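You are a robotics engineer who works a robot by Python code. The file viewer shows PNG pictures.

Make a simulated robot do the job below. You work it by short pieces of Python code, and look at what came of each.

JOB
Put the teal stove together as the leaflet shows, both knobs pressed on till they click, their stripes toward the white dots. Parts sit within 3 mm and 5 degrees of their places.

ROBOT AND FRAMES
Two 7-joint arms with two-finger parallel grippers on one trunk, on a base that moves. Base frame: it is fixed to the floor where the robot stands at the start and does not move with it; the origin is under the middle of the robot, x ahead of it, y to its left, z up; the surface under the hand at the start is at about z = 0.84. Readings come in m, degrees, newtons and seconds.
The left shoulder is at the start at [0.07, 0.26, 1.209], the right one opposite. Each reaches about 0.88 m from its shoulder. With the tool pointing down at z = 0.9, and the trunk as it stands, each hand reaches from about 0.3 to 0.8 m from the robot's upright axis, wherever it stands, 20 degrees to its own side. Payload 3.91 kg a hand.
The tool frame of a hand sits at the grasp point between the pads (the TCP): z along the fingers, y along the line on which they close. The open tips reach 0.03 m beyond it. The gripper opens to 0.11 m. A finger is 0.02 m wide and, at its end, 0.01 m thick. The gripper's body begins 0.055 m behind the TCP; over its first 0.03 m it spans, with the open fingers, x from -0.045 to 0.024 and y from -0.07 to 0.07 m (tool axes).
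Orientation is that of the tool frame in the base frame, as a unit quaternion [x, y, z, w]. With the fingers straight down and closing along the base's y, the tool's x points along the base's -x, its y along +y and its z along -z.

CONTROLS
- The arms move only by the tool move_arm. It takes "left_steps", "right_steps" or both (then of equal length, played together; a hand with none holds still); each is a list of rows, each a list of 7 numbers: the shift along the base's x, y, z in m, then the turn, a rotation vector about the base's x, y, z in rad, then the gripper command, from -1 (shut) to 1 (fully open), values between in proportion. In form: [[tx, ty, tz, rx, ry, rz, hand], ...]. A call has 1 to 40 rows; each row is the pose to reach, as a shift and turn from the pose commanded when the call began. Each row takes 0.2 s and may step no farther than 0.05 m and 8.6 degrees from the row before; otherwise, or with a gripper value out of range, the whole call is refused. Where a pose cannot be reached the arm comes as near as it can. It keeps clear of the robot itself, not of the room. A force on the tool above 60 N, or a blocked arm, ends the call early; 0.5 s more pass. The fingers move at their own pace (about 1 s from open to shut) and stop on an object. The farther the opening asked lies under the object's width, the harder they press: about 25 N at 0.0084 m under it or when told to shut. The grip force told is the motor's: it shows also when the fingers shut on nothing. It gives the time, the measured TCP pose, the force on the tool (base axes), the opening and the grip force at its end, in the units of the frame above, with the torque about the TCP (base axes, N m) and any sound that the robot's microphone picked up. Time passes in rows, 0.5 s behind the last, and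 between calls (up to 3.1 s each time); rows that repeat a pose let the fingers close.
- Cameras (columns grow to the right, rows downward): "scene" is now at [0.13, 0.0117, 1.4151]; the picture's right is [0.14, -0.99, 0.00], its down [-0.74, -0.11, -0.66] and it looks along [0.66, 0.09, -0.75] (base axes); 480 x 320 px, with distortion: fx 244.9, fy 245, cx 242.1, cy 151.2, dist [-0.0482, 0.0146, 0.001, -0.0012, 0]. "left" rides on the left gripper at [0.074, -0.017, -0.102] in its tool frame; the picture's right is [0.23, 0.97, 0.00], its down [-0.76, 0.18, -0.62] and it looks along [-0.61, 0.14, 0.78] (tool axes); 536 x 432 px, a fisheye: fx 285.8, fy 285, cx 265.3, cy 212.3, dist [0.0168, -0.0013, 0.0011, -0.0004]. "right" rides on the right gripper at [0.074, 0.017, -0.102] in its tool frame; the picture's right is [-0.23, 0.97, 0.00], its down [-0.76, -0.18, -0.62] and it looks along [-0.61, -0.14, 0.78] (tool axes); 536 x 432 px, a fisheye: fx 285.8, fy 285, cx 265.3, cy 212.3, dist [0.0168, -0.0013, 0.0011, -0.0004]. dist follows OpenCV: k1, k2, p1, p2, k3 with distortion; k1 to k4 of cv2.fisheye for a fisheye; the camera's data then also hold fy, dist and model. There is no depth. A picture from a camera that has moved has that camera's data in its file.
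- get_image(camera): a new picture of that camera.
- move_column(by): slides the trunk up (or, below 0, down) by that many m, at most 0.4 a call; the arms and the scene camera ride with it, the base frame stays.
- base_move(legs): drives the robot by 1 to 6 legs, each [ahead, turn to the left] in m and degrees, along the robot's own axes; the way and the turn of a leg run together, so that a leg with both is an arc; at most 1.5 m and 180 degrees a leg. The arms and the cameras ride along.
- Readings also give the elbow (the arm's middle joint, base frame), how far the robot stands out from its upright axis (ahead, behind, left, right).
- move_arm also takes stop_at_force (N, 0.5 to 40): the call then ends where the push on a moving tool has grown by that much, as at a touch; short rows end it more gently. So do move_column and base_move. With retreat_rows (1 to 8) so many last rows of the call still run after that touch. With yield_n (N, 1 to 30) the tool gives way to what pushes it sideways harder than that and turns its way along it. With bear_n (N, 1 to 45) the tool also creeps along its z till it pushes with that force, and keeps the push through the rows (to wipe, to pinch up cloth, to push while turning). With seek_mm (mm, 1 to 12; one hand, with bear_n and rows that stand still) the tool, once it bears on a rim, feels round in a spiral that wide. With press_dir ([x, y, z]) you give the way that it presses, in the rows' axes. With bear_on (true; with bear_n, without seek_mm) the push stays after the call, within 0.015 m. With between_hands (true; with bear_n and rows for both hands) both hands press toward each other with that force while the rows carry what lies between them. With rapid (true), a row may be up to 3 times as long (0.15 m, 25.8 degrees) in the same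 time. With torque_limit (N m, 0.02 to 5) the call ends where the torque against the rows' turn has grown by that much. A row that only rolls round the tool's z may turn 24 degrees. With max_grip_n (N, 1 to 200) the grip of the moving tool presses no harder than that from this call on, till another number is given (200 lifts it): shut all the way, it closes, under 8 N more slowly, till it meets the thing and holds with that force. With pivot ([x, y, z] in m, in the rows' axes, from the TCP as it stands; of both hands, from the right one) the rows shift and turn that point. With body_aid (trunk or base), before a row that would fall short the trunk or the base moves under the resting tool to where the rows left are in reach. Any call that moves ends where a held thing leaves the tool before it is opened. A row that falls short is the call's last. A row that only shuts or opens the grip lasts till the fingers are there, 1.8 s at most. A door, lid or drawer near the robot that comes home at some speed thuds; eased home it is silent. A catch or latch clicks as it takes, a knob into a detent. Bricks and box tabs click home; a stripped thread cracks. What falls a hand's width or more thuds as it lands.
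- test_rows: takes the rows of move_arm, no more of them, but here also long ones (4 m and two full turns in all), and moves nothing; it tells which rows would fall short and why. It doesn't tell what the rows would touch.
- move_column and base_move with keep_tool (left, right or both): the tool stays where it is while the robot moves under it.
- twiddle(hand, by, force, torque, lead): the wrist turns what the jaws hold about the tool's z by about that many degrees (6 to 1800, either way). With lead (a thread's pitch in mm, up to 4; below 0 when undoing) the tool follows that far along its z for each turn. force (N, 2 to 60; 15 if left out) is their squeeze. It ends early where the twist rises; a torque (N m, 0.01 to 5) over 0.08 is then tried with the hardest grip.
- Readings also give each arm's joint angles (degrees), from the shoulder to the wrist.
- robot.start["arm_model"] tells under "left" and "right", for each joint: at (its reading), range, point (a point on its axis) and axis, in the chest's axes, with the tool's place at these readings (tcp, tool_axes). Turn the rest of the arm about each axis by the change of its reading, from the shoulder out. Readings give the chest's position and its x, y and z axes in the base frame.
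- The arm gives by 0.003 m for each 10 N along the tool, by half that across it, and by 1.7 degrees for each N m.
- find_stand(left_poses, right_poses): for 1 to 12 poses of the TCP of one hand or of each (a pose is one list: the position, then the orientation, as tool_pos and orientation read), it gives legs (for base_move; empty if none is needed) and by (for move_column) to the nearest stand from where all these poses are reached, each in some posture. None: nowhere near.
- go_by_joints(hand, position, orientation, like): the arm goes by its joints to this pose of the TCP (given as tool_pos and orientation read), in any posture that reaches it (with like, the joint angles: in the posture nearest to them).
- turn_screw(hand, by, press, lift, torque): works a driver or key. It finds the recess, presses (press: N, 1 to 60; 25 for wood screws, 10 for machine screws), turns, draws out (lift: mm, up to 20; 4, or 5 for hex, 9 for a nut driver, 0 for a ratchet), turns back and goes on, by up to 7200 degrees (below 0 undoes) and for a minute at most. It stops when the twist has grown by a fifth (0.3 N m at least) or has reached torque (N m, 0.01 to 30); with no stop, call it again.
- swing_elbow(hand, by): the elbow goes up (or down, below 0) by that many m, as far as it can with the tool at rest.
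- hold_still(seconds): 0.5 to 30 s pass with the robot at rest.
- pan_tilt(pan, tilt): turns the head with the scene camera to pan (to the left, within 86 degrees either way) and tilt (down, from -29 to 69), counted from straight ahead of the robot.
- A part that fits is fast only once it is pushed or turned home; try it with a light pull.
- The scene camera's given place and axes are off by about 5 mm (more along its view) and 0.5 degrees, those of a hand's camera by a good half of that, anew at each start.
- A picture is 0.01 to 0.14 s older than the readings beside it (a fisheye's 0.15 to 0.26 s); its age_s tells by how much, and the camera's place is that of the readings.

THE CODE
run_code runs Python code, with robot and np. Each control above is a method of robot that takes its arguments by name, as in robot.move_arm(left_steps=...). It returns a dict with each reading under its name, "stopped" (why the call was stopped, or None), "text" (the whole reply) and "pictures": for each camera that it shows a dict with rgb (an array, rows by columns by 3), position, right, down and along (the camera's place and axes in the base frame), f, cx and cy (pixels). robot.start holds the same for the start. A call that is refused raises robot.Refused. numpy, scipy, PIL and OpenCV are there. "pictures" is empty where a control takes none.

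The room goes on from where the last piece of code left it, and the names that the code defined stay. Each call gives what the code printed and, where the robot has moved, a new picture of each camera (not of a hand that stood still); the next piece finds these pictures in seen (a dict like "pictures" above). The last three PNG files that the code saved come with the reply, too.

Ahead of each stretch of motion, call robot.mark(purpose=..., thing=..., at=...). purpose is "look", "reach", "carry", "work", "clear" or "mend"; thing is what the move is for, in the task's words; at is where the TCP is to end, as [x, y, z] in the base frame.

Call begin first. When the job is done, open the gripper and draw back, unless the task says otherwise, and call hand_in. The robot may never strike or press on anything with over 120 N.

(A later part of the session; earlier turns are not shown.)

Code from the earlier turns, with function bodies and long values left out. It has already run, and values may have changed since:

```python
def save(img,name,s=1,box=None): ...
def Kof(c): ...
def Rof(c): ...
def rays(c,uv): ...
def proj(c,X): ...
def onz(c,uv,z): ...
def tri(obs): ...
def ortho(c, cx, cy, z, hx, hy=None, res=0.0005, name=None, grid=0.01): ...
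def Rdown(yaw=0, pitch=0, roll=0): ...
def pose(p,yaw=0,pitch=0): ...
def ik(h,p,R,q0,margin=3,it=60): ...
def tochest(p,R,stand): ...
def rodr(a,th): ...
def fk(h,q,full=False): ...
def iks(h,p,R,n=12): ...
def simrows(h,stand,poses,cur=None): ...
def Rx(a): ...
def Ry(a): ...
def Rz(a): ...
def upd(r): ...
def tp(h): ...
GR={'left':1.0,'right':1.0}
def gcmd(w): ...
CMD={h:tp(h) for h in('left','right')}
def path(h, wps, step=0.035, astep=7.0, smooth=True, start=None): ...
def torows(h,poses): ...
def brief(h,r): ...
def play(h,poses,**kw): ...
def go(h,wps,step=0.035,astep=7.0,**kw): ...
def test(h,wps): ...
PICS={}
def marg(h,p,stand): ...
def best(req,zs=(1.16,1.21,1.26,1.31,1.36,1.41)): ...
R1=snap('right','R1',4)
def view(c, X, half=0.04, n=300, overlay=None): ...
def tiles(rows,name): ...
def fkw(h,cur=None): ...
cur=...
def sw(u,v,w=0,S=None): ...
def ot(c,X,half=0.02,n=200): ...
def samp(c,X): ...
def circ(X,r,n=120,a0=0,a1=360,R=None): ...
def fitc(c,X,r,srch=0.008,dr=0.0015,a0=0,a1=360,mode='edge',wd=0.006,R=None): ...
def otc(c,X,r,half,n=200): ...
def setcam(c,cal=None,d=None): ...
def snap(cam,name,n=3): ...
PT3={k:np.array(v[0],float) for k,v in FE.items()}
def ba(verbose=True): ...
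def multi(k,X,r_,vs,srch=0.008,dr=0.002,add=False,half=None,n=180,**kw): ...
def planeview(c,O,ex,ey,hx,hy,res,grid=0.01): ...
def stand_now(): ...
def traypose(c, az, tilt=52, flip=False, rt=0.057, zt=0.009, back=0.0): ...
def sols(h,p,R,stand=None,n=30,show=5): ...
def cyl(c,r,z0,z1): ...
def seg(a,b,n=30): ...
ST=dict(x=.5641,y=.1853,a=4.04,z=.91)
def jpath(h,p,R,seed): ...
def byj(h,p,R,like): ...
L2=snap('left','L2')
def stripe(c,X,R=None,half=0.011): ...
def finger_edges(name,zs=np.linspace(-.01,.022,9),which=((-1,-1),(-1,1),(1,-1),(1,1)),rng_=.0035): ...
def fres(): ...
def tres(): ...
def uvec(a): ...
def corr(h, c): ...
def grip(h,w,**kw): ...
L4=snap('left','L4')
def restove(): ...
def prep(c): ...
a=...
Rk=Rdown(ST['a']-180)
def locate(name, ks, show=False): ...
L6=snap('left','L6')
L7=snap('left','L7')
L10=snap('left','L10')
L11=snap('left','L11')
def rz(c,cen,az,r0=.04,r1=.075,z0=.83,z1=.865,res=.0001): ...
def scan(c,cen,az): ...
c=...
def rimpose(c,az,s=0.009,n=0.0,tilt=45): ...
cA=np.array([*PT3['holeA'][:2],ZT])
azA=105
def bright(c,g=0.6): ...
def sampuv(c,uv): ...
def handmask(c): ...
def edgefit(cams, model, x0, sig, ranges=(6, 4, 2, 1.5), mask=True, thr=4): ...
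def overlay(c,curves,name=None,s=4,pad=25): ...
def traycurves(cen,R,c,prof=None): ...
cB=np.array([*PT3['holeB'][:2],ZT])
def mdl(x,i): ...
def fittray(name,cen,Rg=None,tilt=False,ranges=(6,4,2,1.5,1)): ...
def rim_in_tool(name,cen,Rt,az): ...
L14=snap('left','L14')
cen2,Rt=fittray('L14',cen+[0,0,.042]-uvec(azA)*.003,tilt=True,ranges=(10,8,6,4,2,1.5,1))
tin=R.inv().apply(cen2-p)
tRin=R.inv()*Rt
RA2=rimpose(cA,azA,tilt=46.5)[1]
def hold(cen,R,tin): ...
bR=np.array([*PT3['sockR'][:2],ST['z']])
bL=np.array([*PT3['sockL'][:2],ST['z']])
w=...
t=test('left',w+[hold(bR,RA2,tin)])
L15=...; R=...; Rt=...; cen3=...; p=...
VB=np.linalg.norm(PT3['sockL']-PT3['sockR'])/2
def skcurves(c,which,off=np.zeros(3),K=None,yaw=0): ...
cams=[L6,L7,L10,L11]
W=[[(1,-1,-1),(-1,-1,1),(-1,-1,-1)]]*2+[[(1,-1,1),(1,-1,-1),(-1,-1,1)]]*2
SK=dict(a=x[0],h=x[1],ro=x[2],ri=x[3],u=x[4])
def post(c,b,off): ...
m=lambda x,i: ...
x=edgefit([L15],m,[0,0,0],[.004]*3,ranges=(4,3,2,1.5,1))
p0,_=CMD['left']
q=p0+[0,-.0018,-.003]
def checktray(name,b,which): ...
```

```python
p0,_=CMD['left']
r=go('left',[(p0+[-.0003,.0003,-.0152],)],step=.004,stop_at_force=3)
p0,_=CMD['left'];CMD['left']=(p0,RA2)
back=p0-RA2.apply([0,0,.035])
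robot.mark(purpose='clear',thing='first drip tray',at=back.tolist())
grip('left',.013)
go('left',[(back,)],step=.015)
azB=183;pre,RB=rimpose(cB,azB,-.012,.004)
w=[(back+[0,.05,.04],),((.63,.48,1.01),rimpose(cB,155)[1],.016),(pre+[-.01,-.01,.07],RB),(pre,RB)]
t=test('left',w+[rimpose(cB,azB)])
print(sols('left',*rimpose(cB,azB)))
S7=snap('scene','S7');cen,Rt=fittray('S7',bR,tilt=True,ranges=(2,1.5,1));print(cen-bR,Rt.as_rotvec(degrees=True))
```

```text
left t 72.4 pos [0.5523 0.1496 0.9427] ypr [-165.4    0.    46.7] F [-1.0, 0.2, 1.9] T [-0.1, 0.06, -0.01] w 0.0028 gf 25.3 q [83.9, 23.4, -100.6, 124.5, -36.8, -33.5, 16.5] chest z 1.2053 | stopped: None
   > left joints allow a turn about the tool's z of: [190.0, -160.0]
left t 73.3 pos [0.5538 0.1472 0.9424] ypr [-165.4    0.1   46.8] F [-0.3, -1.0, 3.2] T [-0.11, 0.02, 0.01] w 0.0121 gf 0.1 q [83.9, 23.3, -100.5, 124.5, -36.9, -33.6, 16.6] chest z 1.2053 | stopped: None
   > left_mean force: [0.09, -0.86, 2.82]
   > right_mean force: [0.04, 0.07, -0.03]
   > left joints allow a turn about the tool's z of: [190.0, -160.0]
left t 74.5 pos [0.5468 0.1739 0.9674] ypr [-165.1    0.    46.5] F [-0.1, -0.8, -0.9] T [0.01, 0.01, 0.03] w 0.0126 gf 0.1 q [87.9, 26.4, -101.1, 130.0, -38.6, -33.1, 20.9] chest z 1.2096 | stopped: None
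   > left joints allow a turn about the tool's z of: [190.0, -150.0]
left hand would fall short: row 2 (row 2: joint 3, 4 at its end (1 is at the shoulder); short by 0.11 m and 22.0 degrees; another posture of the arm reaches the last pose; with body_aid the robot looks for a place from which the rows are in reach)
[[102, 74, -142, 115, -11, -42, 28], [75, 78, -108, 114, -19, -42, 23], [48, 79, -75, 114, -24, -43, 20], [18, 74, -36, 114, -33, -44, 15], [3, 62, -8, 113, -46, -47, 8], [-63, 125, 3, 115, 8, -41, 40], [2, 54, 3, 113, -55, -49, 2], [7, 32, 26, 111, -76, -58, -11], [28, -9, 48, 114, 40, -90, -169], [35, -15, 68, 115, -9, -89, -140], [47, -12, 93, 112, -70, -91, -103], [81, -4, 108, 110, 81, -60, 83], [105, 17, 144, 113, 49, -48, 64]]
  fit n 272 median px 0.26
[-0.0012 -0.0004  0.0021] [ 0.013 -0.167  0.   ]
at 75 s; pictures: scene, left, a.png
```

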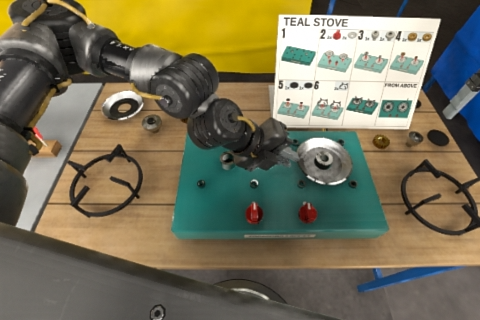

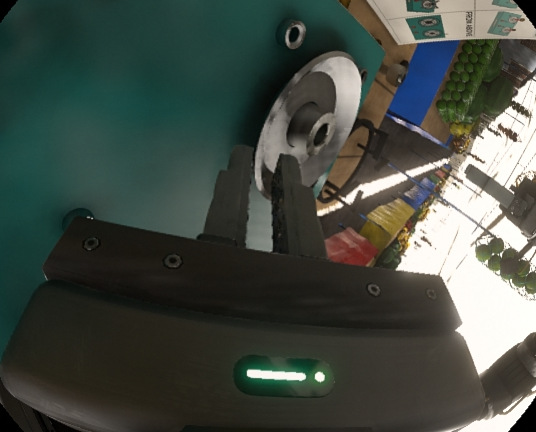

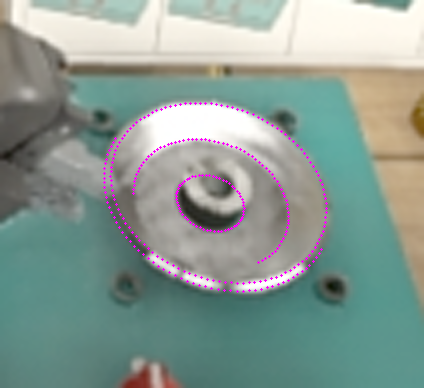

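```python
RLp=rimpose(cA,90,tilt=46.5)[1]
w=[((.60,.28,.99),),((.73,.50,.975),rimpose(cB,140)[1],.016),(pre+[.02,-.02,.065],RB),(pre,RB)]
w2=[hold(cB+[0.01,-.01,.085],RB,tin),hold((.76,.47,.96),rimpose(cB,130,tilt=46.5)[1],tin),hold(bL+[.03,.02,.055],RLp,tin),hold(bL+[0,0,.03],RLp,tin)]
t=test('left',w+[rimpose(cB,azB)]+w2+[hold(bL,RLp,tin),hold(bL-RLp.apply([0,0,.035]),RLp,tin)])
if 'short' not in t:
    robot.mark(purpose='reach',thing='second drip tray',at=rimpose(cB,azB)[0].tolist())
    go('left',w)
    L17=snap('left','L17');cen,Rt=fittray('L17',cB);print(cen-cB,corr('left',L17));rim_in_tool('L17',cen,Rt,azB)
```

```text
every row is in reach
left t 79.1 pos [0.6932 0.6593 0.8831] ypr [-86.9   0.   44.9] F [-0.2, -0.3, 0.2] T [-0.02, 0.01, 0.02] w 0.0158 gf 0.1 q [78.6, 80.7, -108.8, 118.4, -22.2, -43.3, 25.3] chest z 1.2096 | stopped: None
   > left joints allow a turn about the tool's z of: [200.0, -140.0]
  fit n 241 median px 0.25
[ 0.0013 -0.0019  0.0035] [ 0.0007 -0.0004  0.001 ]
rim edge in tool [-0.0023  0.003   0.0401]
rim edge in tool [-0.0023 -0.0013  0.0393]
outer tip corner over base 0.010297184099919643
at 79 s; pictures: scene, left, a.png
```

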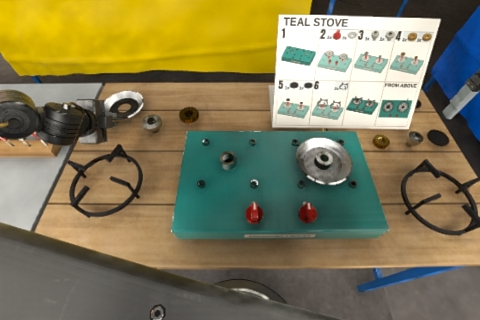

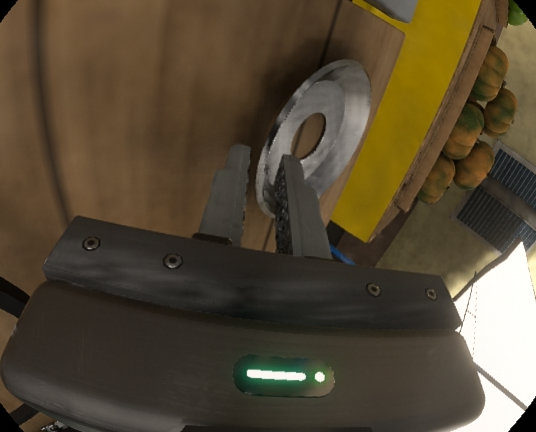

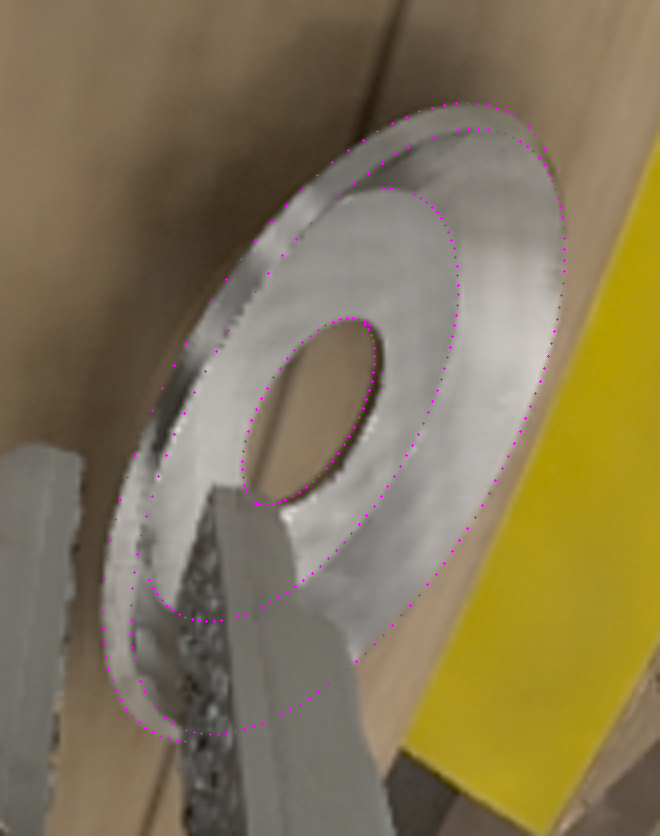

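```python
cBc=cen+corr('left',L17)
r=go('left',[rimpose(cBc,azB,-.004,.0046),rimpose(cBc,azB,.0095,.0046)],step=.004,stop_at_force=3)
L18=snap('left','L18');cen,Rt=fittray('L18',cBc);print(cen);rim_in_tool('L18',cen,Rt,azB)
```

```text
left t 81.0 pos [0.7112 0.6593 0.876 ] ypr [-87.1   0.1  45. ] F [0.0, 0.7, -0.1] T [0.01, 0.01, -0.01] w 0.0158 gf 0.1 q [77.7, 78.1, -108.4, 114.6, -21.4, -41.9, 25.1] chest z 1.2095 | stopped: None
   > left joints allow a turn about the tool's z of: [200.0, -150.0]
  fit n 232 median px 0.24
[0.7876 0.6626 0.8402]
rim edge in tool [ 0.0003 -0.0031  0.0222]
rim edge in tool [ 0.0003 -0.0074  0.0214]
outer tip corner over base 0.0019593234918173774
at 81 s; pictures: scene, left, a.png
```

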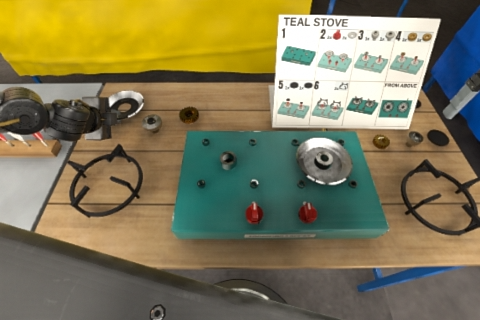

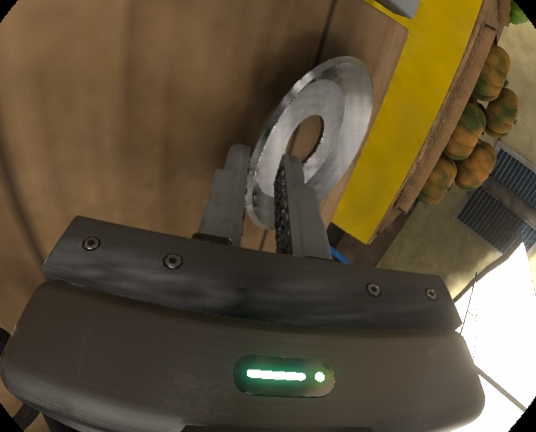

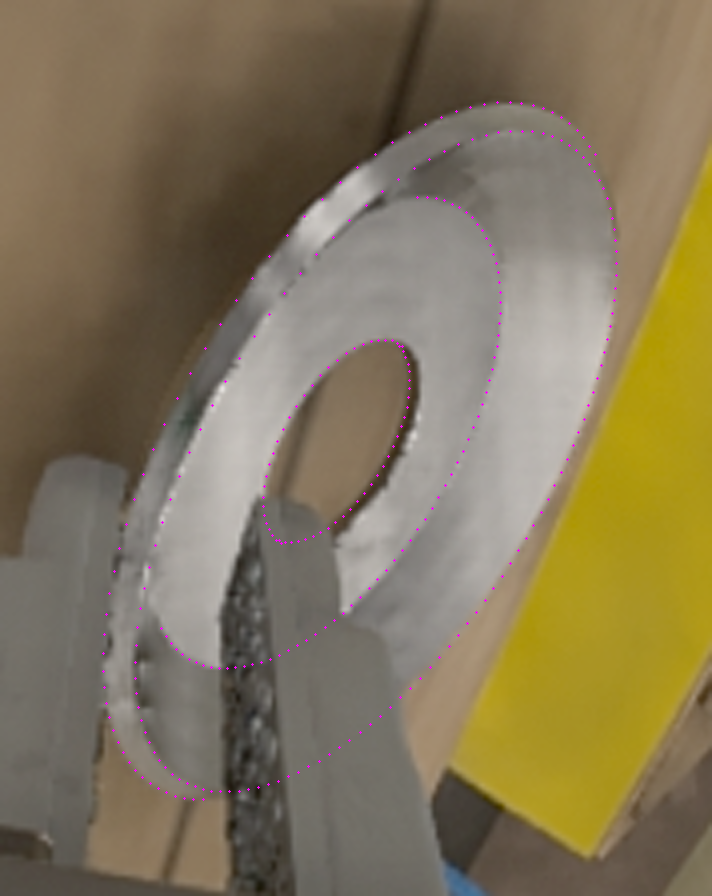

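```python
p0,_=CMD['left'];p0=p0+[0,0,-.0013]
play('left',[(p0,RB,GR['left']),(p0,RB,-1)])
robot.mark(purpose='carry',thing='second drip tray',at=hold(bL,RLp,tin)[0].tolist())
go('left',[(p0+[0,0,.04],)],step=.012)
L19=snap('left','L19');p,R=L19['T'];cen2,Rt=fittray('L19',p+R.apply(tin),R*tRin,tilt=True,ranges=(8,6,4,2,1.5,1));print(cen2,Rt.as_rotvec(degrees=True),R.inv().apply(cen2-p))
```

```text
left t 81.9 pos [0.7112 0.6577 0.8743] ypr [-87.2   0.2  45.2] F [-0.4, 0.0, 1.6] T [0.03, -0.14, 0.0] w 0.0047 gf 25.1 q [77.4, 78.0, -108.5, 114.4, -20.6, -42.0, 24.7] chest z 1.2096 | stopped: None
   > left joints allow a turn about the tool's z of: [200.0, -150.0]
left t 83.4 pos [0.7123 0.658  0.9132] ypr [-87.1   0.2  44.9] F [-0.9, 0.3, -1.3] T [-0.05, 0.04, 0.0] w 0.0047 gf 24.9 q [82.4, 80.0, -104.4, 117.7, -32.7, -40.9, 30.7] chest z 1.2095 | stopped: None
   > left joints allow a turn about the tool's z of: [200.0, -140.0]
  fit n 197 median px 0.21
[0.7902 0.6623 0.8785] [ 2.1743  2.8371 77.9331] [0.0003 0.0305 0.0805]
at 83 s; pictures: scene, left, a.png
```

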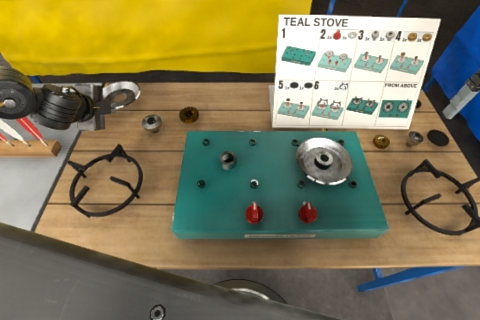

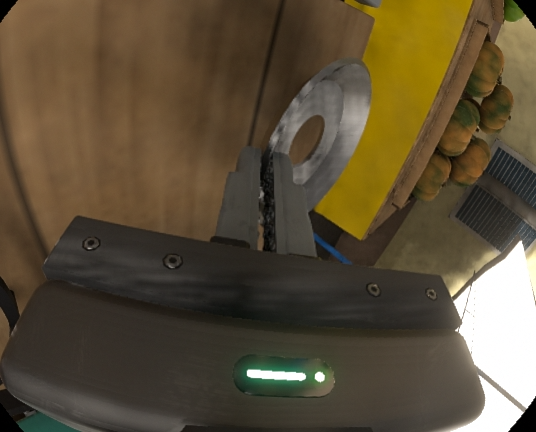

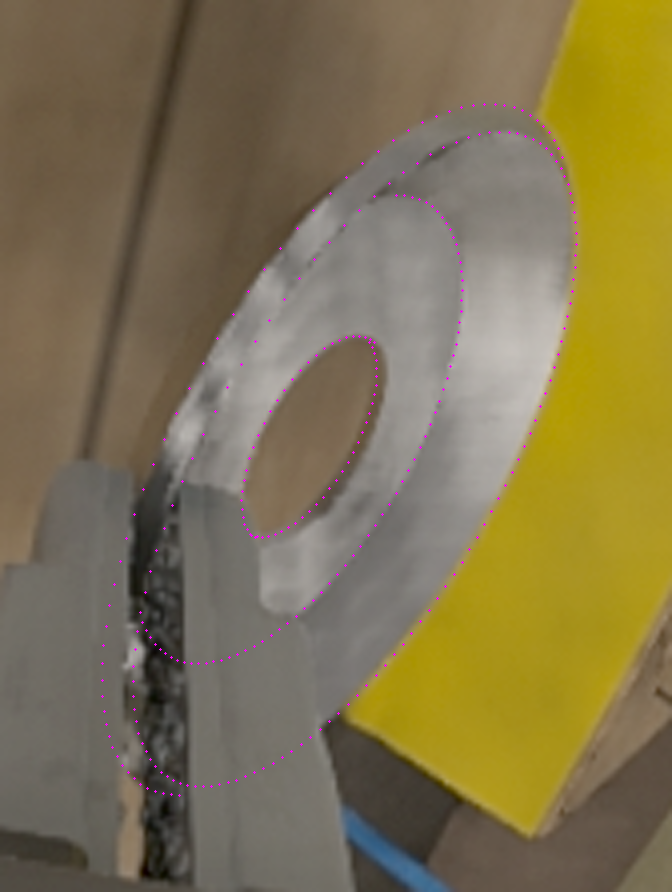

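```python
tin=R.inv().apply(cen2-p);tRin=R.inv()*Rt
w2=[hold(cB+[0.01,-.015,.09],RB,tin),hold((.76,.47,.96),rimpose(cB,130,tilt=46.5)[1],tin),hold(bL+[.03,.02,.055],RLp,tin),hold(bL+[0,0,.032],RLp,tin)]
go('left',w2,step=.025,astep=6)
WL=[(1,-1,1),(1,1,1),(1,1,-1)]
e=checktray('L20',1,WL)
```

```text
left t 87.9 pos [0.5579 0.377  0.9727] ypr [-179.6    0.    46.5] F [-0.1, -0.5, -0.7] T [0.05, -0.03, 0.0] w 0.0047 gf 25.0 q [87.6, 65.0, -99.8, 132.5, -36.8, 3.3, -15.5] chest z 1.2092 | stopped: None
   > left joints allow a turn about the tool's z of: [150.0, -180.0]
  fit n 197 median px 0.26
[0.5583 0.2976 0.9388] [  2.041    0.1265 -14.6638] [0.0003 0.0304 0.0814]
  fit n 145 median px 0.32
stove offset [-0.0002  0.0025  0.0035] tray to post [-0.0009  0.0035 -0.0278]
at 88 s; pictures: scene, left, a.png, b.png
```

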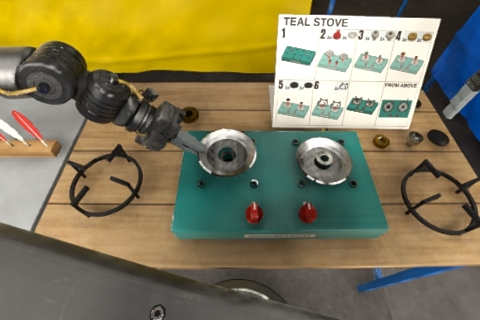

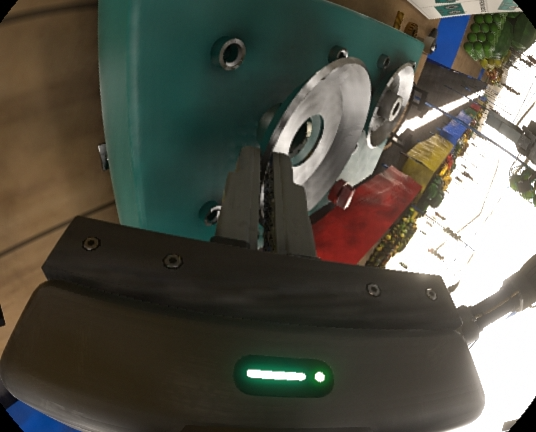

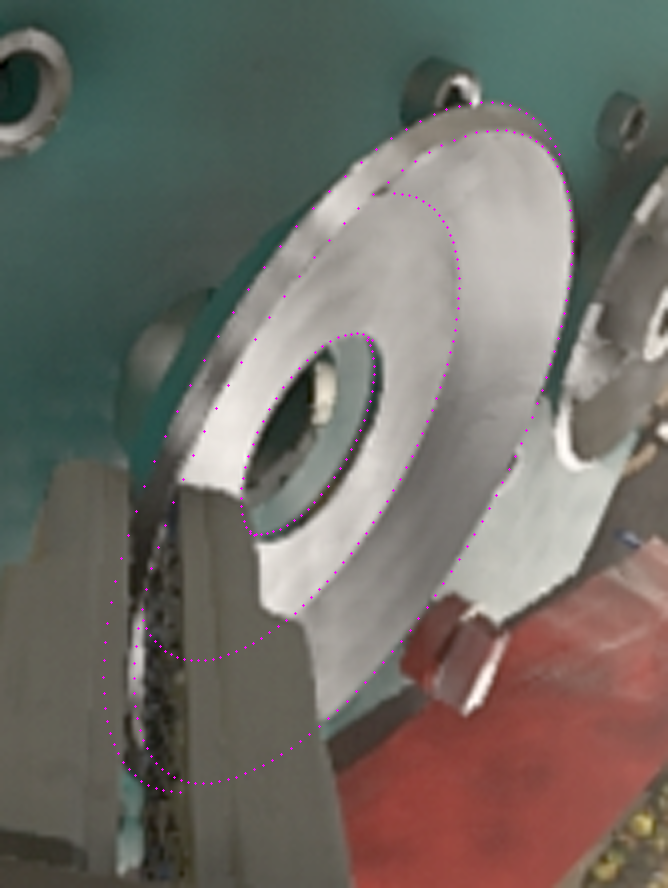

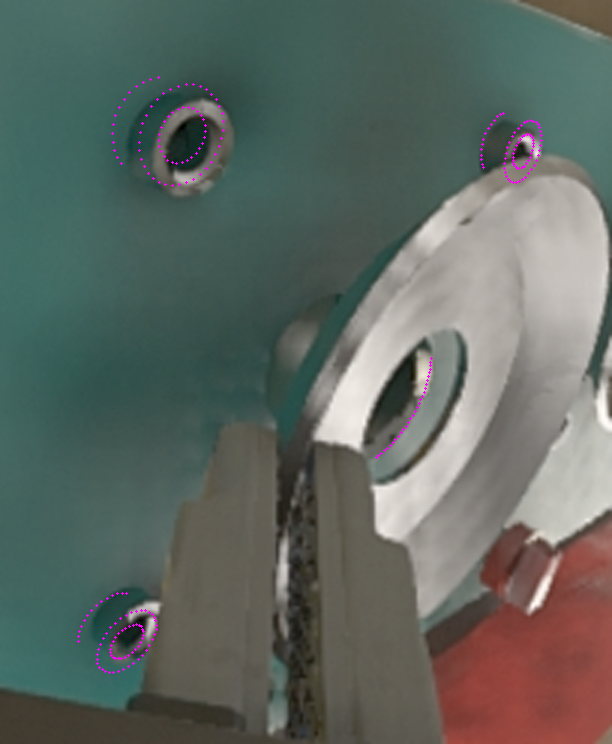

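```python
def escore(c,curves,M):
    uv=[proj(c,k) for k in curves];tn=np.concatenate([np.gradient(u,axis=0) for u in uv]);uv=np.concatenate(uv)
    nn=np.c_[tn[:,1],-tn[:,0]];nn/=np.linalg.norm(nn,axis=1,keepdims=True)+1e-12;H_,W_=M.shape
    ok=(uv[:,0]>3)&(uv[:,0]<W_-4)&(uv[:,1]>3)&(uv[:,1]<H_-4)
    ok&=M[np.clip(uv[:,1].round().astype(int),0,H_-1),np.clip(uv[:,0].round().astype(int),0,W_-1)]==0
    d=sampuv(c,uv+.8*nn)-sampuv(c,uv-.8*nn)
    return np.sqrt(np.linalg.norm(np.c_[d.mean(1),1.5*(d[:,0]-d[:,1]),1.5*(d[:,0]-d[:,2])],axis=1))[ok].mean()
def shiftfit(c,curves,rng_=.005,rz=None,name='b.png',s=3):
    M=handmask(c);g=np.arange(-rng_,rng_+1e-9,.001);gz=g if rz is None else np.arange(-rz,rz+1e-9,.001)
    sc=sorted([(-escore(c,[k+[a,b,z] for k in curves],M),a,b,z) for a in g for b in g for z in gz])
    m=lambda x,i:[k+x for k in curves]
    x=edgefit([c],m,sc[0][1:],[.003,.003,.003 if rz is None else max(rz,1e-5)],ranges=(1.5,1,1));overlay(c,m(x,0),name,s);return x
def checktray(name,b,which,new=True,both=False):
    c=snap('left',name) if new else PICS[name];p,R=c['T']
    cen,Rt=fittray(name,p+R.apply(tin),R*tRin,tilt=True);print(cen,Rt.apply([0,0,1]),R.inv().apply(cen-p))
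    x=shiftfit(bright(c),skcurves(c,which)+post(c,b,np.zeros(3))[:2 if both else 1]);print('stove offset',x,'tray to post',sw(0,b*VB)+x-cen)
    return sw(0,b*VB)+x-cen
WL=[(1,-1,1),(1,1,1),(1,1,-1),(-1,1,1)]
e=checktray('L20',1,WL,False,True)
```

```text
fit n 197 median px 0.26
[0.5583 0.2976 0.9388] [-0.0023 -0.0355  0.9994] [0.0003 0.0304 0.0814]
  fit n 294 median px 0.25
stove offset [-0.0029 -0.0038  0.0001] tray to post [-0.0036 -0.0028 -0.0312]
at 88 s; pictures: a.png, b.png
```

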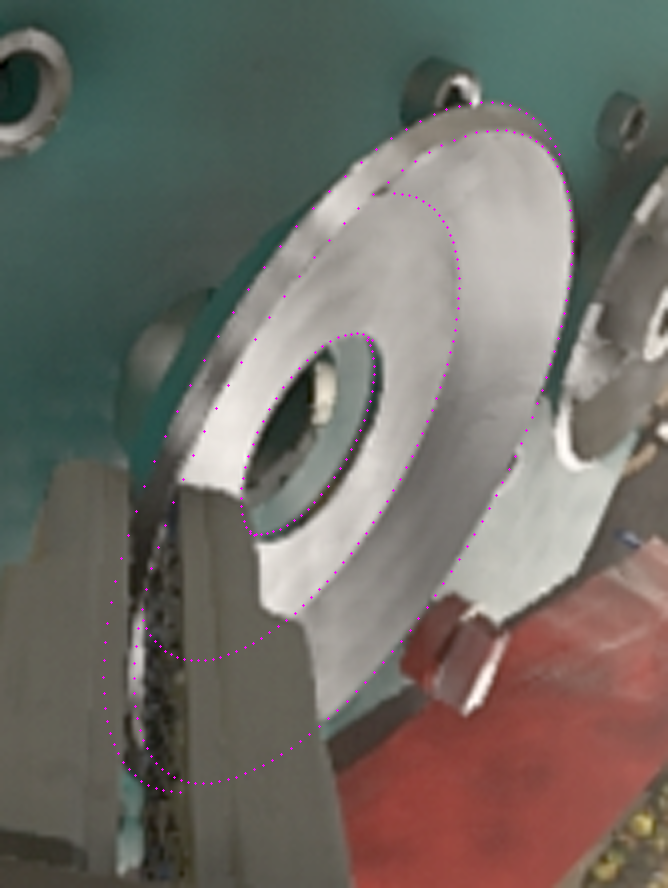

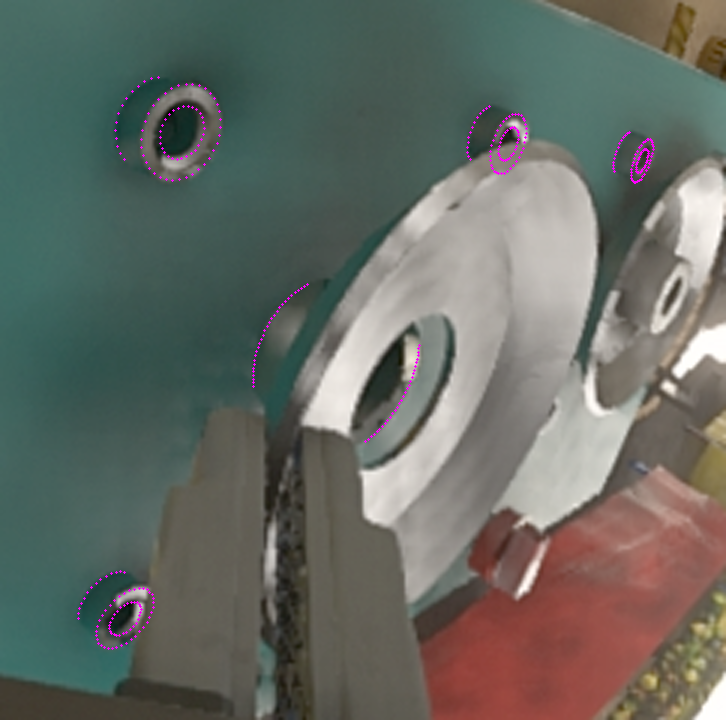

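```python
p0,_=CMD['left']
r=go('left',[(p0+[-.0037,-.0031,-.007],)],step=.005)
e=checktray('L21',1,WL,True,False)
```

```text
left t 88.9 pos [0.5548 0.3753 0.9654] ypr [-179.6   -0.1   46.5] F [1.0, -0.9, -0.8] T [0.08, -0.02, 0.06] w 0.0047 gf 25.2 q [87.3, 64.5, -101.7, 132.8, -35.2, 1.6, -16.2] chest z 1.2101 | stopped: None
   > left joints allow a turn about the tool's z of: [150.0, -180.0]
  fit n 192 median px 0.25
[0.5548 0.2952 0.9318] [-0.0049 -0.0354  0.9994] [0.0003 0.0302 0.0814]
  fit n 226 median px 0.28
stove offset [-0.0014 -0.0017  0.0024] tray to post [ 0.0014  0.0017 -0.022 ]
at 89 s; pictures: scene, left, a.png, b.png
```

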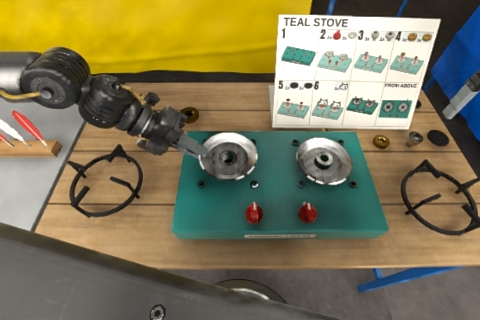

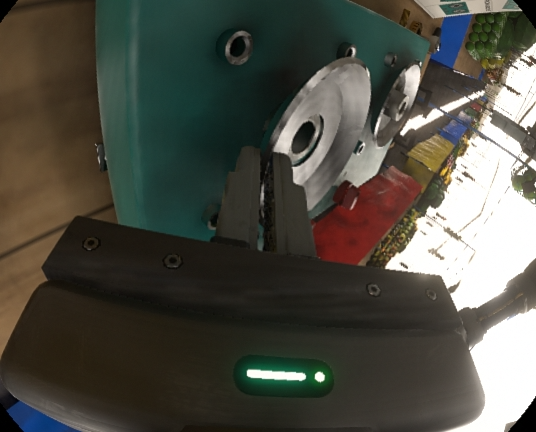

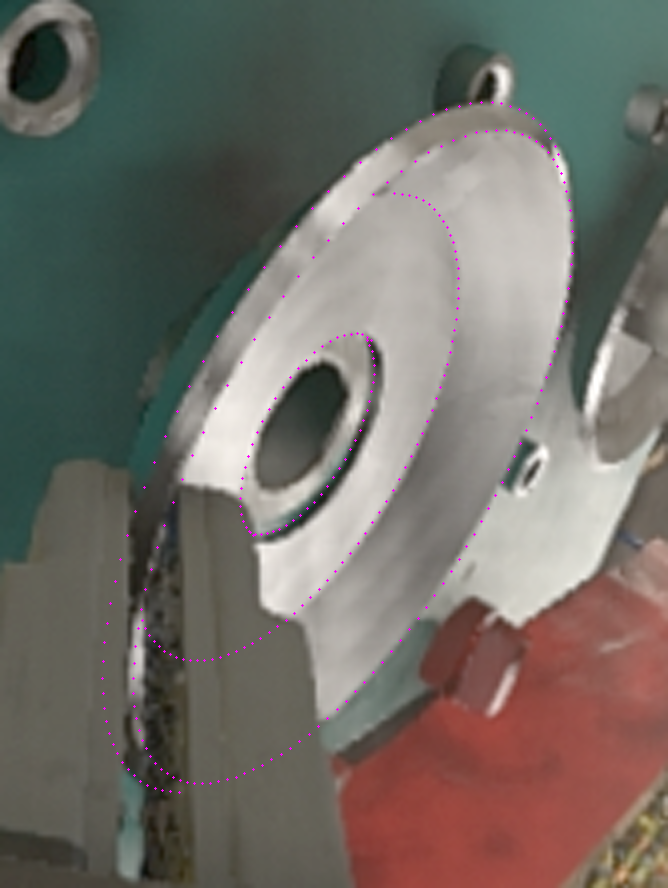

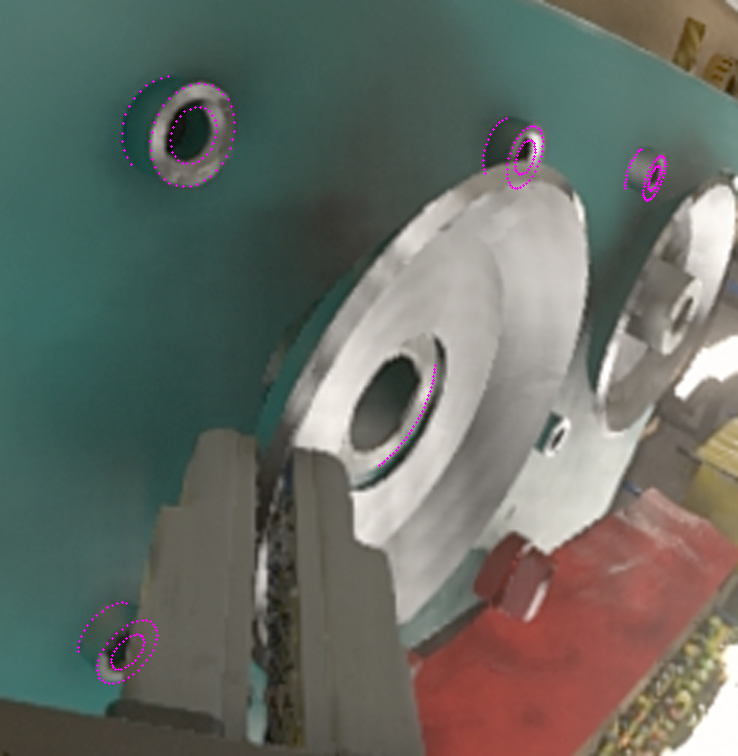

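```python
S8=snap('scene','S8',6)
Rt=L21['T'][1]*tRin;c0=np.array([.5548,.2952,.931])
m=lambda x,i: traycurves(c0+x,Rt,S8)[2:]
x=edgefit([S8],m,[0,0,0],[.005,.005,1e-5],ranges=(2,1.5,1,1));print('tray',c0+x);a=overlay(S8,m(x,0),None,8,8)
for nm in('S8','S7','S3'):
    print(nm,fitc(PICS[nm],PT3['sockL'],.0125,srch=.003,dr=.001),fitc(PICS[nm],PT3['sockR'],.0192,srch=.003,dr=.0003),fitc(PICS[nm],PT3['sockL'],.0192,srch=.003,dr=.0003))
print(PT3['sockL'],PT3['sockR'])
c=bright(L21);cur=skcurves(c,[(1,-1,1),(1,1,1),(1,1,-1),(1,-1,-1),(-1,1,1)])+post(c,1,np.zeros(3))[:1]+[circ(PT3['sockR'],.0192,40),circ(PT3['sockL'],.0125,40)]
print(shiftfit(c,cur))
tiles([[a]],'a.png')
```

```text
Traceback (most recent call last):
  File "code52", line 3, in <module>
    Rt=L21['T'][1]*tRin;c0=np.array([.5548,.2952,.931])
       ^^^
NameError: name 'L21' is not defined
at 89 s; pictures: none, as the robot has not moved
```

```python
L21=PICS['L21']
Rt=L21['T'][1]*tRin;c0=np.array([.5548,.2952,.931])
m=lambda x,i: traycurves(c0+x,Rt,S8)[2:]
x=edgefit([S8],m,[0,0,0],[.005,.005,1e-5],ranges=(2,1.5,1,1));print('tray',c0+x);a=overlay(S8,m(x,0),None,8,8)
for nm in('S8','S7','S3'):
    print(nm,fitc(PICS[nm],PT3['sockL'],.0125,srch=.003,dr=.001),fitc(PICS[nm],PT3['sockR'],.0192,srch=.003,dr=.0003),fitc(PICS[nm],PT3['sockL'],.0192,srch=.003,dr=.0003))
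print(PT3['sockL'],PT3['sockR'])
c=bright(L21);cur=skcurves(c,[(1,-1,1),(1,1,1),(1,1,-1),(1,-1,-1),(-1,1,1)])+post(c,1,np.zeros(3))[:1]+[circ(PT3['sockR'],.0192,40),circ(PT3['sockL'],.0125,40)]
print(shiftfit(c,cur))
tiles([[a]],'a.png')
```

```text
fit n 218 median px 0.14
tray [0.5552 0.298  0.931 ]
S8 (array([0.5565, 0.2989, 0.929 ]), 0.012149238819993321) (array([0.5739, 0.0742, 0.929 ]), 0.0195) (array([0.5581, 0.2969, 0.929 ]), 0.0195)
S7 (array([0.5569, 0.2986, 0.929 ]), 0.01234152735772169) (array([0.5737, 0.0743, 0.929 ]), 0.0195) (array([0.5572, 0.2998, 0.929 ]), 0.018899999999999997)
S3 (array([0.5575, 0.2991, 0.929 ]), 0.012022833617693853) (array([0.574, 0.074, 0.929]), 0.0195) (array([0.5576, 0.2988, 0.929 ]), 0.01904354444898563)
[0.5576 0.2986 0.929 ] [0.5738 0.0742 0.929 ]
  fit n 335 median px 0.35
[-0.0014 -0.0015  0.0026]
at 89 s; pictures: b.png, a.png
```

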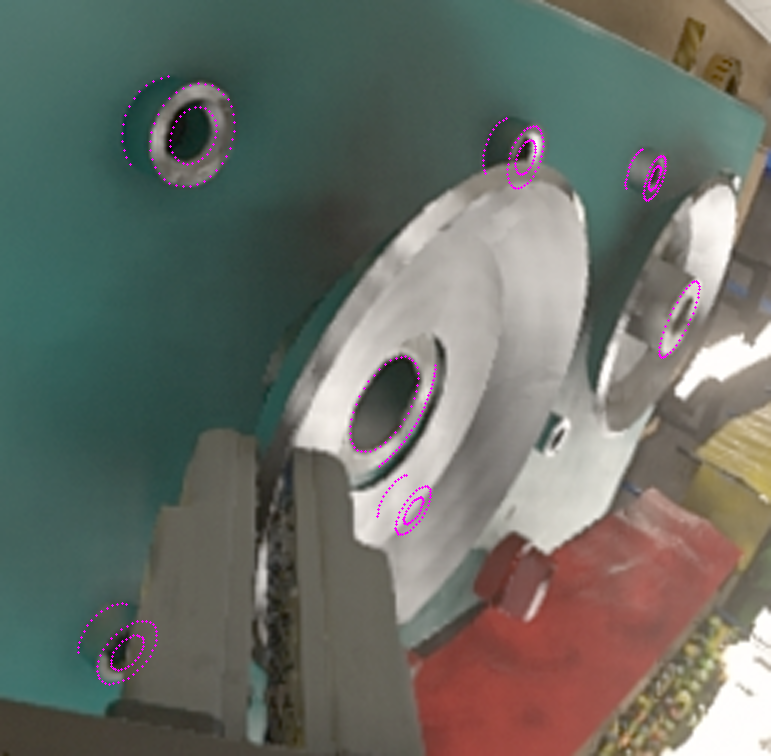

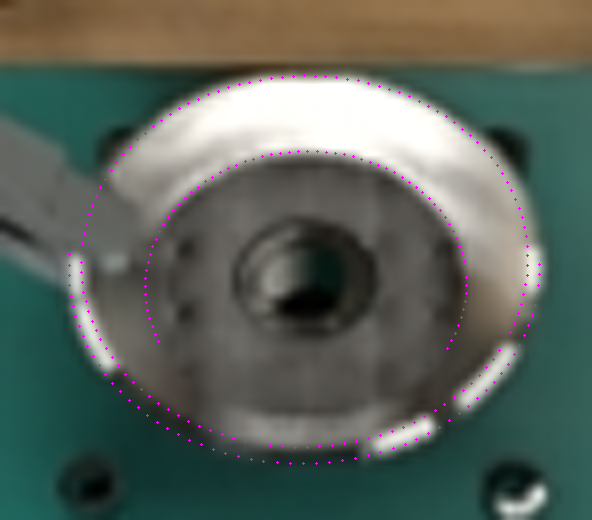

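```python
p0,_=CMD['left'];q=p0+[.0015,.001,0]
r=play('left',[(q,RLp,-1)]+path('left',[(q-[0,0,.008],)],step=.003,start=(q,RLp)),stop_at_force=3)
e=checktray('L22',1,WL,True,False)
```

```text
left t 90.2 pos [0.5555 0.376  0.9576] ypr [179.9  -0.   46.5] F [0.7, -0.4, -0.6] T [0.0, 0.01, 0.06] w 0.0047 gf 24.7 q [86.0, 64.4, -102.0, 131.7, -34.7, 2.0, -18.2] chest z 1.21 | stopped: None
   > left joints allow a turn about the tool's z of: [150.0, -190.0]
  fit n 186 median px 0.24
[0.5553 0.2963 0.9235] [-0.0024 -0.0361  0.9993] [0.0002 0.0304 0.0814]
  fit n 208 median px 0.31
stove offset [-0.0013 -0.0012  0.0025] tray to post [ 0.001   0.0011 -0.0135]
at 90 s; pictures: scene, left, a.png, b.png
```

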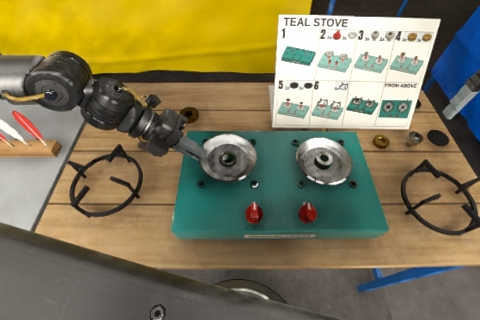

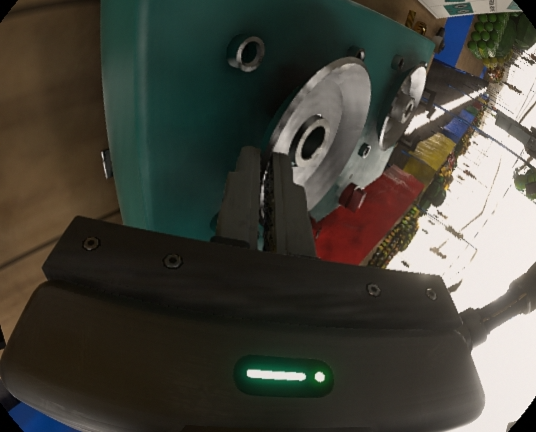

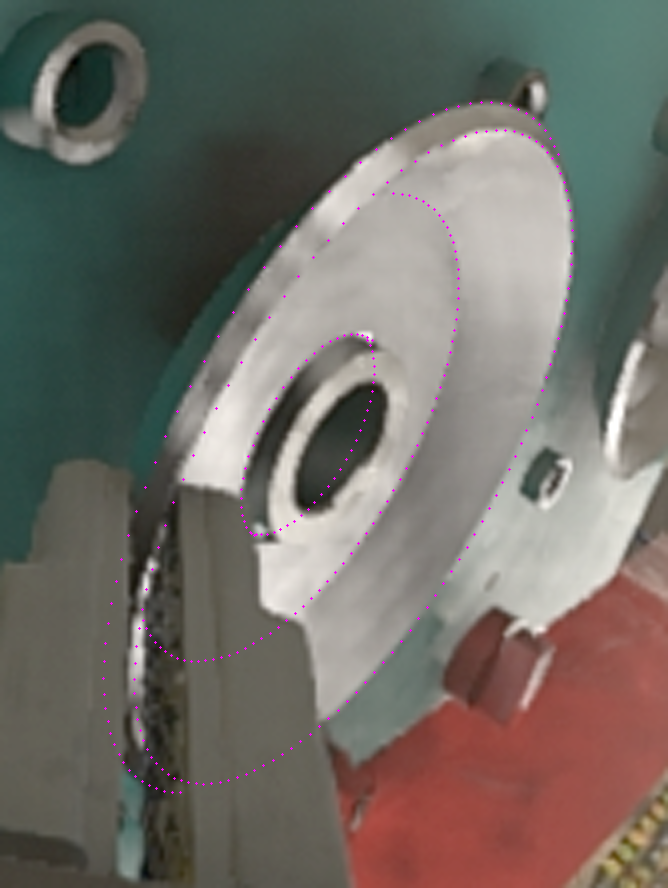

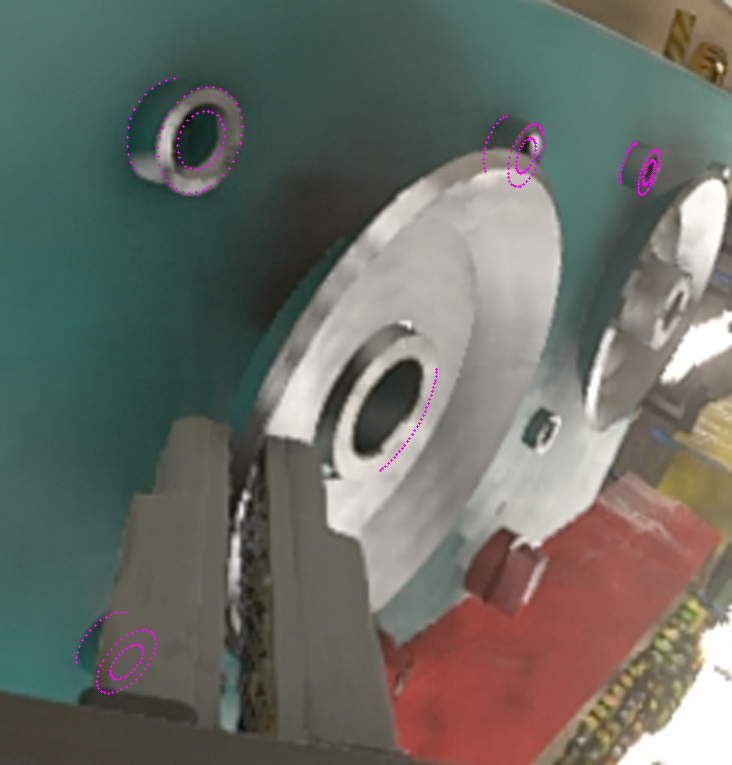

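```python
p0,_=CMD['left']
r=go('left',[(p0+[.0005,.0005,-.0135],)],step=.004,stop_at_force=3)
p0,_=CMD['left'];CMD['left']=(p0,RLp)
back=p0-RLp.apply([0,0,.05])
robot.mark(purpose='clear',thing='second drip tray',at=back.tolist())
grip('left',.013)
BLg=PT3['bodyLtop'].copy()
w=[(back,),(BLg+[-.03,-.03,.12],Rk,.075),(BLg+[0,0,.06],Rk)]
t=test('left',w+[(BLg+[0,0,.01],),(bL+[0,0,.12],),(bL+[0,0,.05],)])
if 'short' not in t:
    robot.mark(purpose='reach',thing='large burner body',at=(BLg+[0,0,.015]).tolist())
    go('left',w,step=.028)
    L23=snap('left','L23');S9=snap('scene','S9');cen,Rt=fittray('S9',bL,tilt=True,ranges=(2,1.5,1));print(cen-bL,Rt.as_rotvec(degrees=True))
    ov=lambda X:[X+[0,0,z] for z in np.arange(-.04,.0101,.005)]
    tiles([[view(bright(L15),PT3['bodyStop']-[0,0,.015],.035,500,ov(PT3['bodyStop'])),view(R1,BLg-[0,0,.015],.035,500,ov(BLg)),view(bright(L23),BLg-[0,0,.015],.04,500,ov(BLg))]],'b.png')
```

```text
left t 91.4 pos [0.5556 0.3759 0.9464] ypr [179.8  -0.1  46.6] F [-0.2, -0.2, -0.1] T [-0.08, -0.01, -0.04] w 0.0047 gf 24.9 q [84.1, 64.1, -102.4, 130.8, -33.5, 1.3, -20.1] chest z 1.21 | stopped: None
   > left joints allow a turn about the tool's z of: [150.0, -190.0]
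left t 92.2 pos [0.5554 0.3755 0.9437] ypr [179.8  -0.1  46.6] F [-0.7, 0.0, 0.1] T [0.0, -0.01, 0.0] w 0.0128 gf 0.1 q [83.9, 64.2, -102.4, 130.8, -33.4, 1.3, -20.3] chest z 1.21 | stopped: None
   > left_mean force: [-0.06, -0.1, 0.55]
   > right_mean force: [0.0, -0.11, -0.15]
   > left joints allow a turn about the tool's z of: [150.0, -190.0]
every row is in reach
left t 95.3 pos [0.701  0.5388 0.9353] ypr [-175.9   -0.    -0.1] F [0.4, -0.7, -0.9] T [0.0, 0.0, -0.02] w 0.0751 gf 0.1 q [108.2, 46.1, -122.8, 99.1, -69.0, 9.4, -25.3] chest z 1.2091 | stopped: None
   > left joints allow a turn about the tool's z of: [150.0, -200.0]
  fit n 254 median px 0.24
[-0.0017  0.0007  0.0011] [-0.0234 -0.0164  0.    ]
at 95 s; pictures: scene, left, a.png, b.png
```

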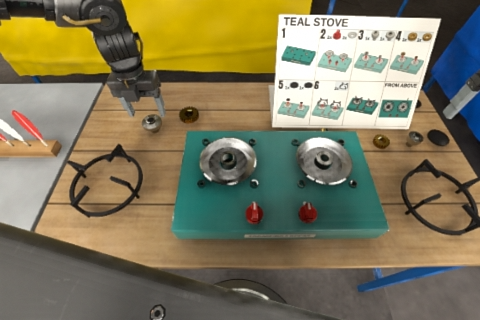

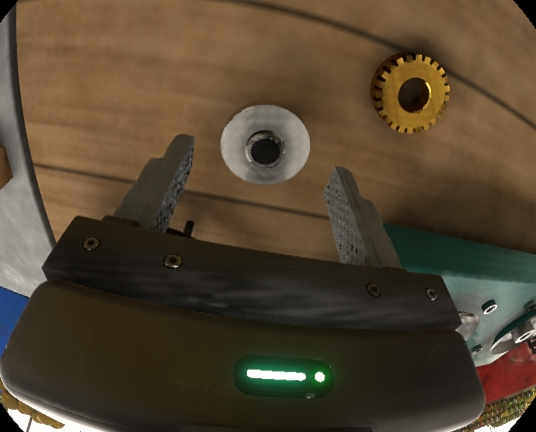

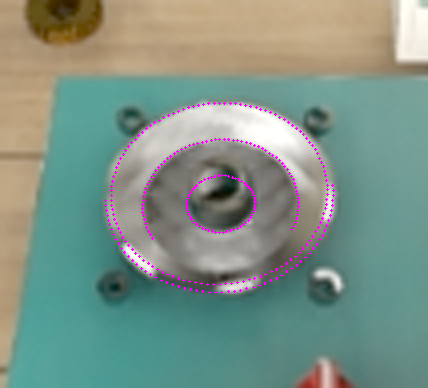

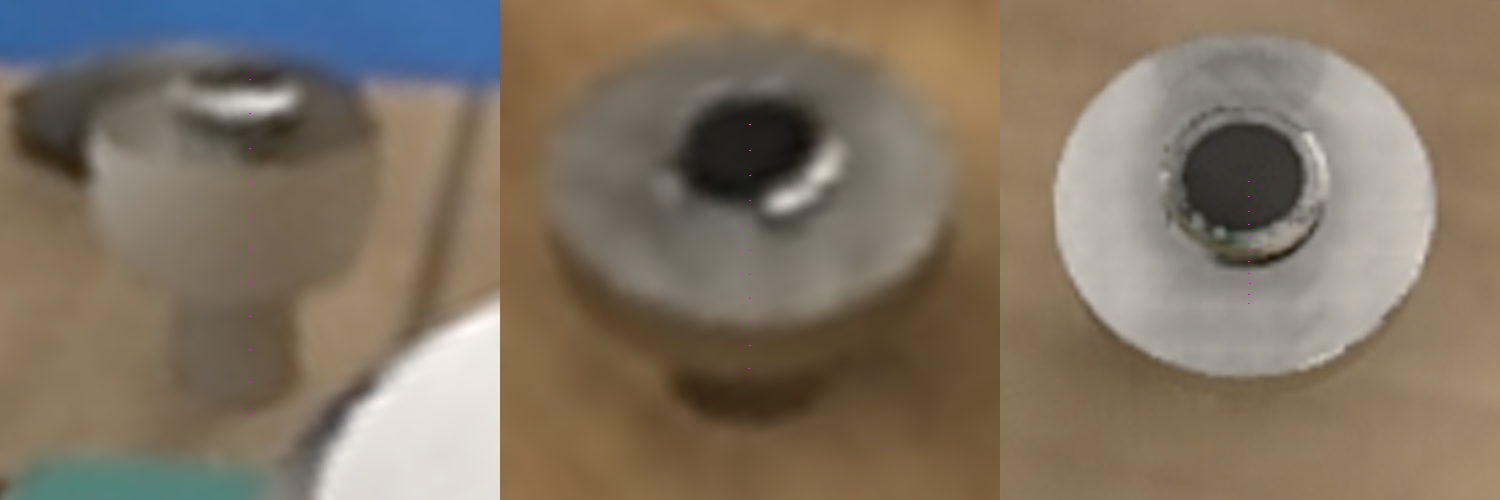

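```python
x=shiftfit(bright(L23),[circ(BLg,.0281,90)],.004,.002);print(x,corr('left',L23))
print(fitc(L23,BLg,.028,srch=.004),fitc(L23,BLg+[0,0,.008],.0085,srch=.004),fitc(L4,BLg+[0,0,.008],.0085,srch=.004),fitc(L2,BLg+[0,0,.008],.0085,srch=.004))
g=BLg+x+corr('left',L23)+[0,0,.016];print(g)
if np.linalg.norm(x)<.005:
    go('left',[(g+[0,0,.02],),(g,)],step=.015);grip('left',0)
    robot.mark(purpose='carry',thing='large burner body',at=(bL+[0,0,.057]).tolist())
    go('left',[(g+[0,0,.05],)],step=.02)
    L24=snap('left','L24');p,R=L24['T']
    x=shiftfit(bright(L24),[circ(p+R.apply([0,0,.016]),.0281,90),circ(p+R.apply([0,0,.008]),.0085,40)],.003);print('in hand',R.inv().apply(x))
```

```text
fit n 90 median px 0.13
[-0.0016 -0.0014  0.0017] [-0.0001 -0.0009  0.0001]
(array([0.6978, 0.5355, 0.8768]), 0.028296642954236593) (array([0.6985, 0.5357, 0.8848]), 0.008879316403186815) (array([0.6998, 0.5369, 0.8848]), 0.008976797572384862) (array([0.6986, 0.5365, 0.8848]), 0.01)
[0.6984 0.5348 0.8947]
left t 96.6 pos [0.6989 0.5344 0.8939] ypr [-175.8   -0.    -0.1] F [-0.4, -0.4, 0.0] T [0.02, 0.03, 0.01] w 0.0751 gf 0.0 q [102.7, 45.4, -122.9, 97.8, -65.4, 5.7, -25.3] chest z 1.2091 | stopped: None
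   > left joints allow a turn about the tool's z of: [150.0, -200.0]
left t 97.7 pos [0.6986 0.5342 0.8938] ypr [-175.8   -0.    -0.1] F [0.5, -0.6, 0.8] T [-0.02, -0.04, 0.01] w 0.0548 gf 25.1 q [102.7, 45.4, -122.9, 97.9, -65.4, 5.7, -25.2] chest z 1.2091 | stopped: None
   > left_mean force: [0.07, 0.15, 0.68]
   > right_mean force: [0.1, -0.1, 0.12]
   > left joints allow a turn about the tool's z of: [150.0, -200.0]
left t 98.9 pos [0.698  0.5345 0.9448] ypr [-175.8   -0.    -0.1] F [-0.1, 1.2, -1.4] T [0.01, 0.01, -0.02] w 0.0548 gf 25.5 q [109.2, 45.9, -122.7, 100.1, -69.6, 9.9, -24.2] chest z 1.2085 | stopped: None
   > left joints allow a turn about the tool's z of: [150.0, -200.0]
  fit n 95 median px 0.22
in hand [ 0.0011  0.0004 -0.0002]
at 99 s; pictures: scene, left, b.png
```

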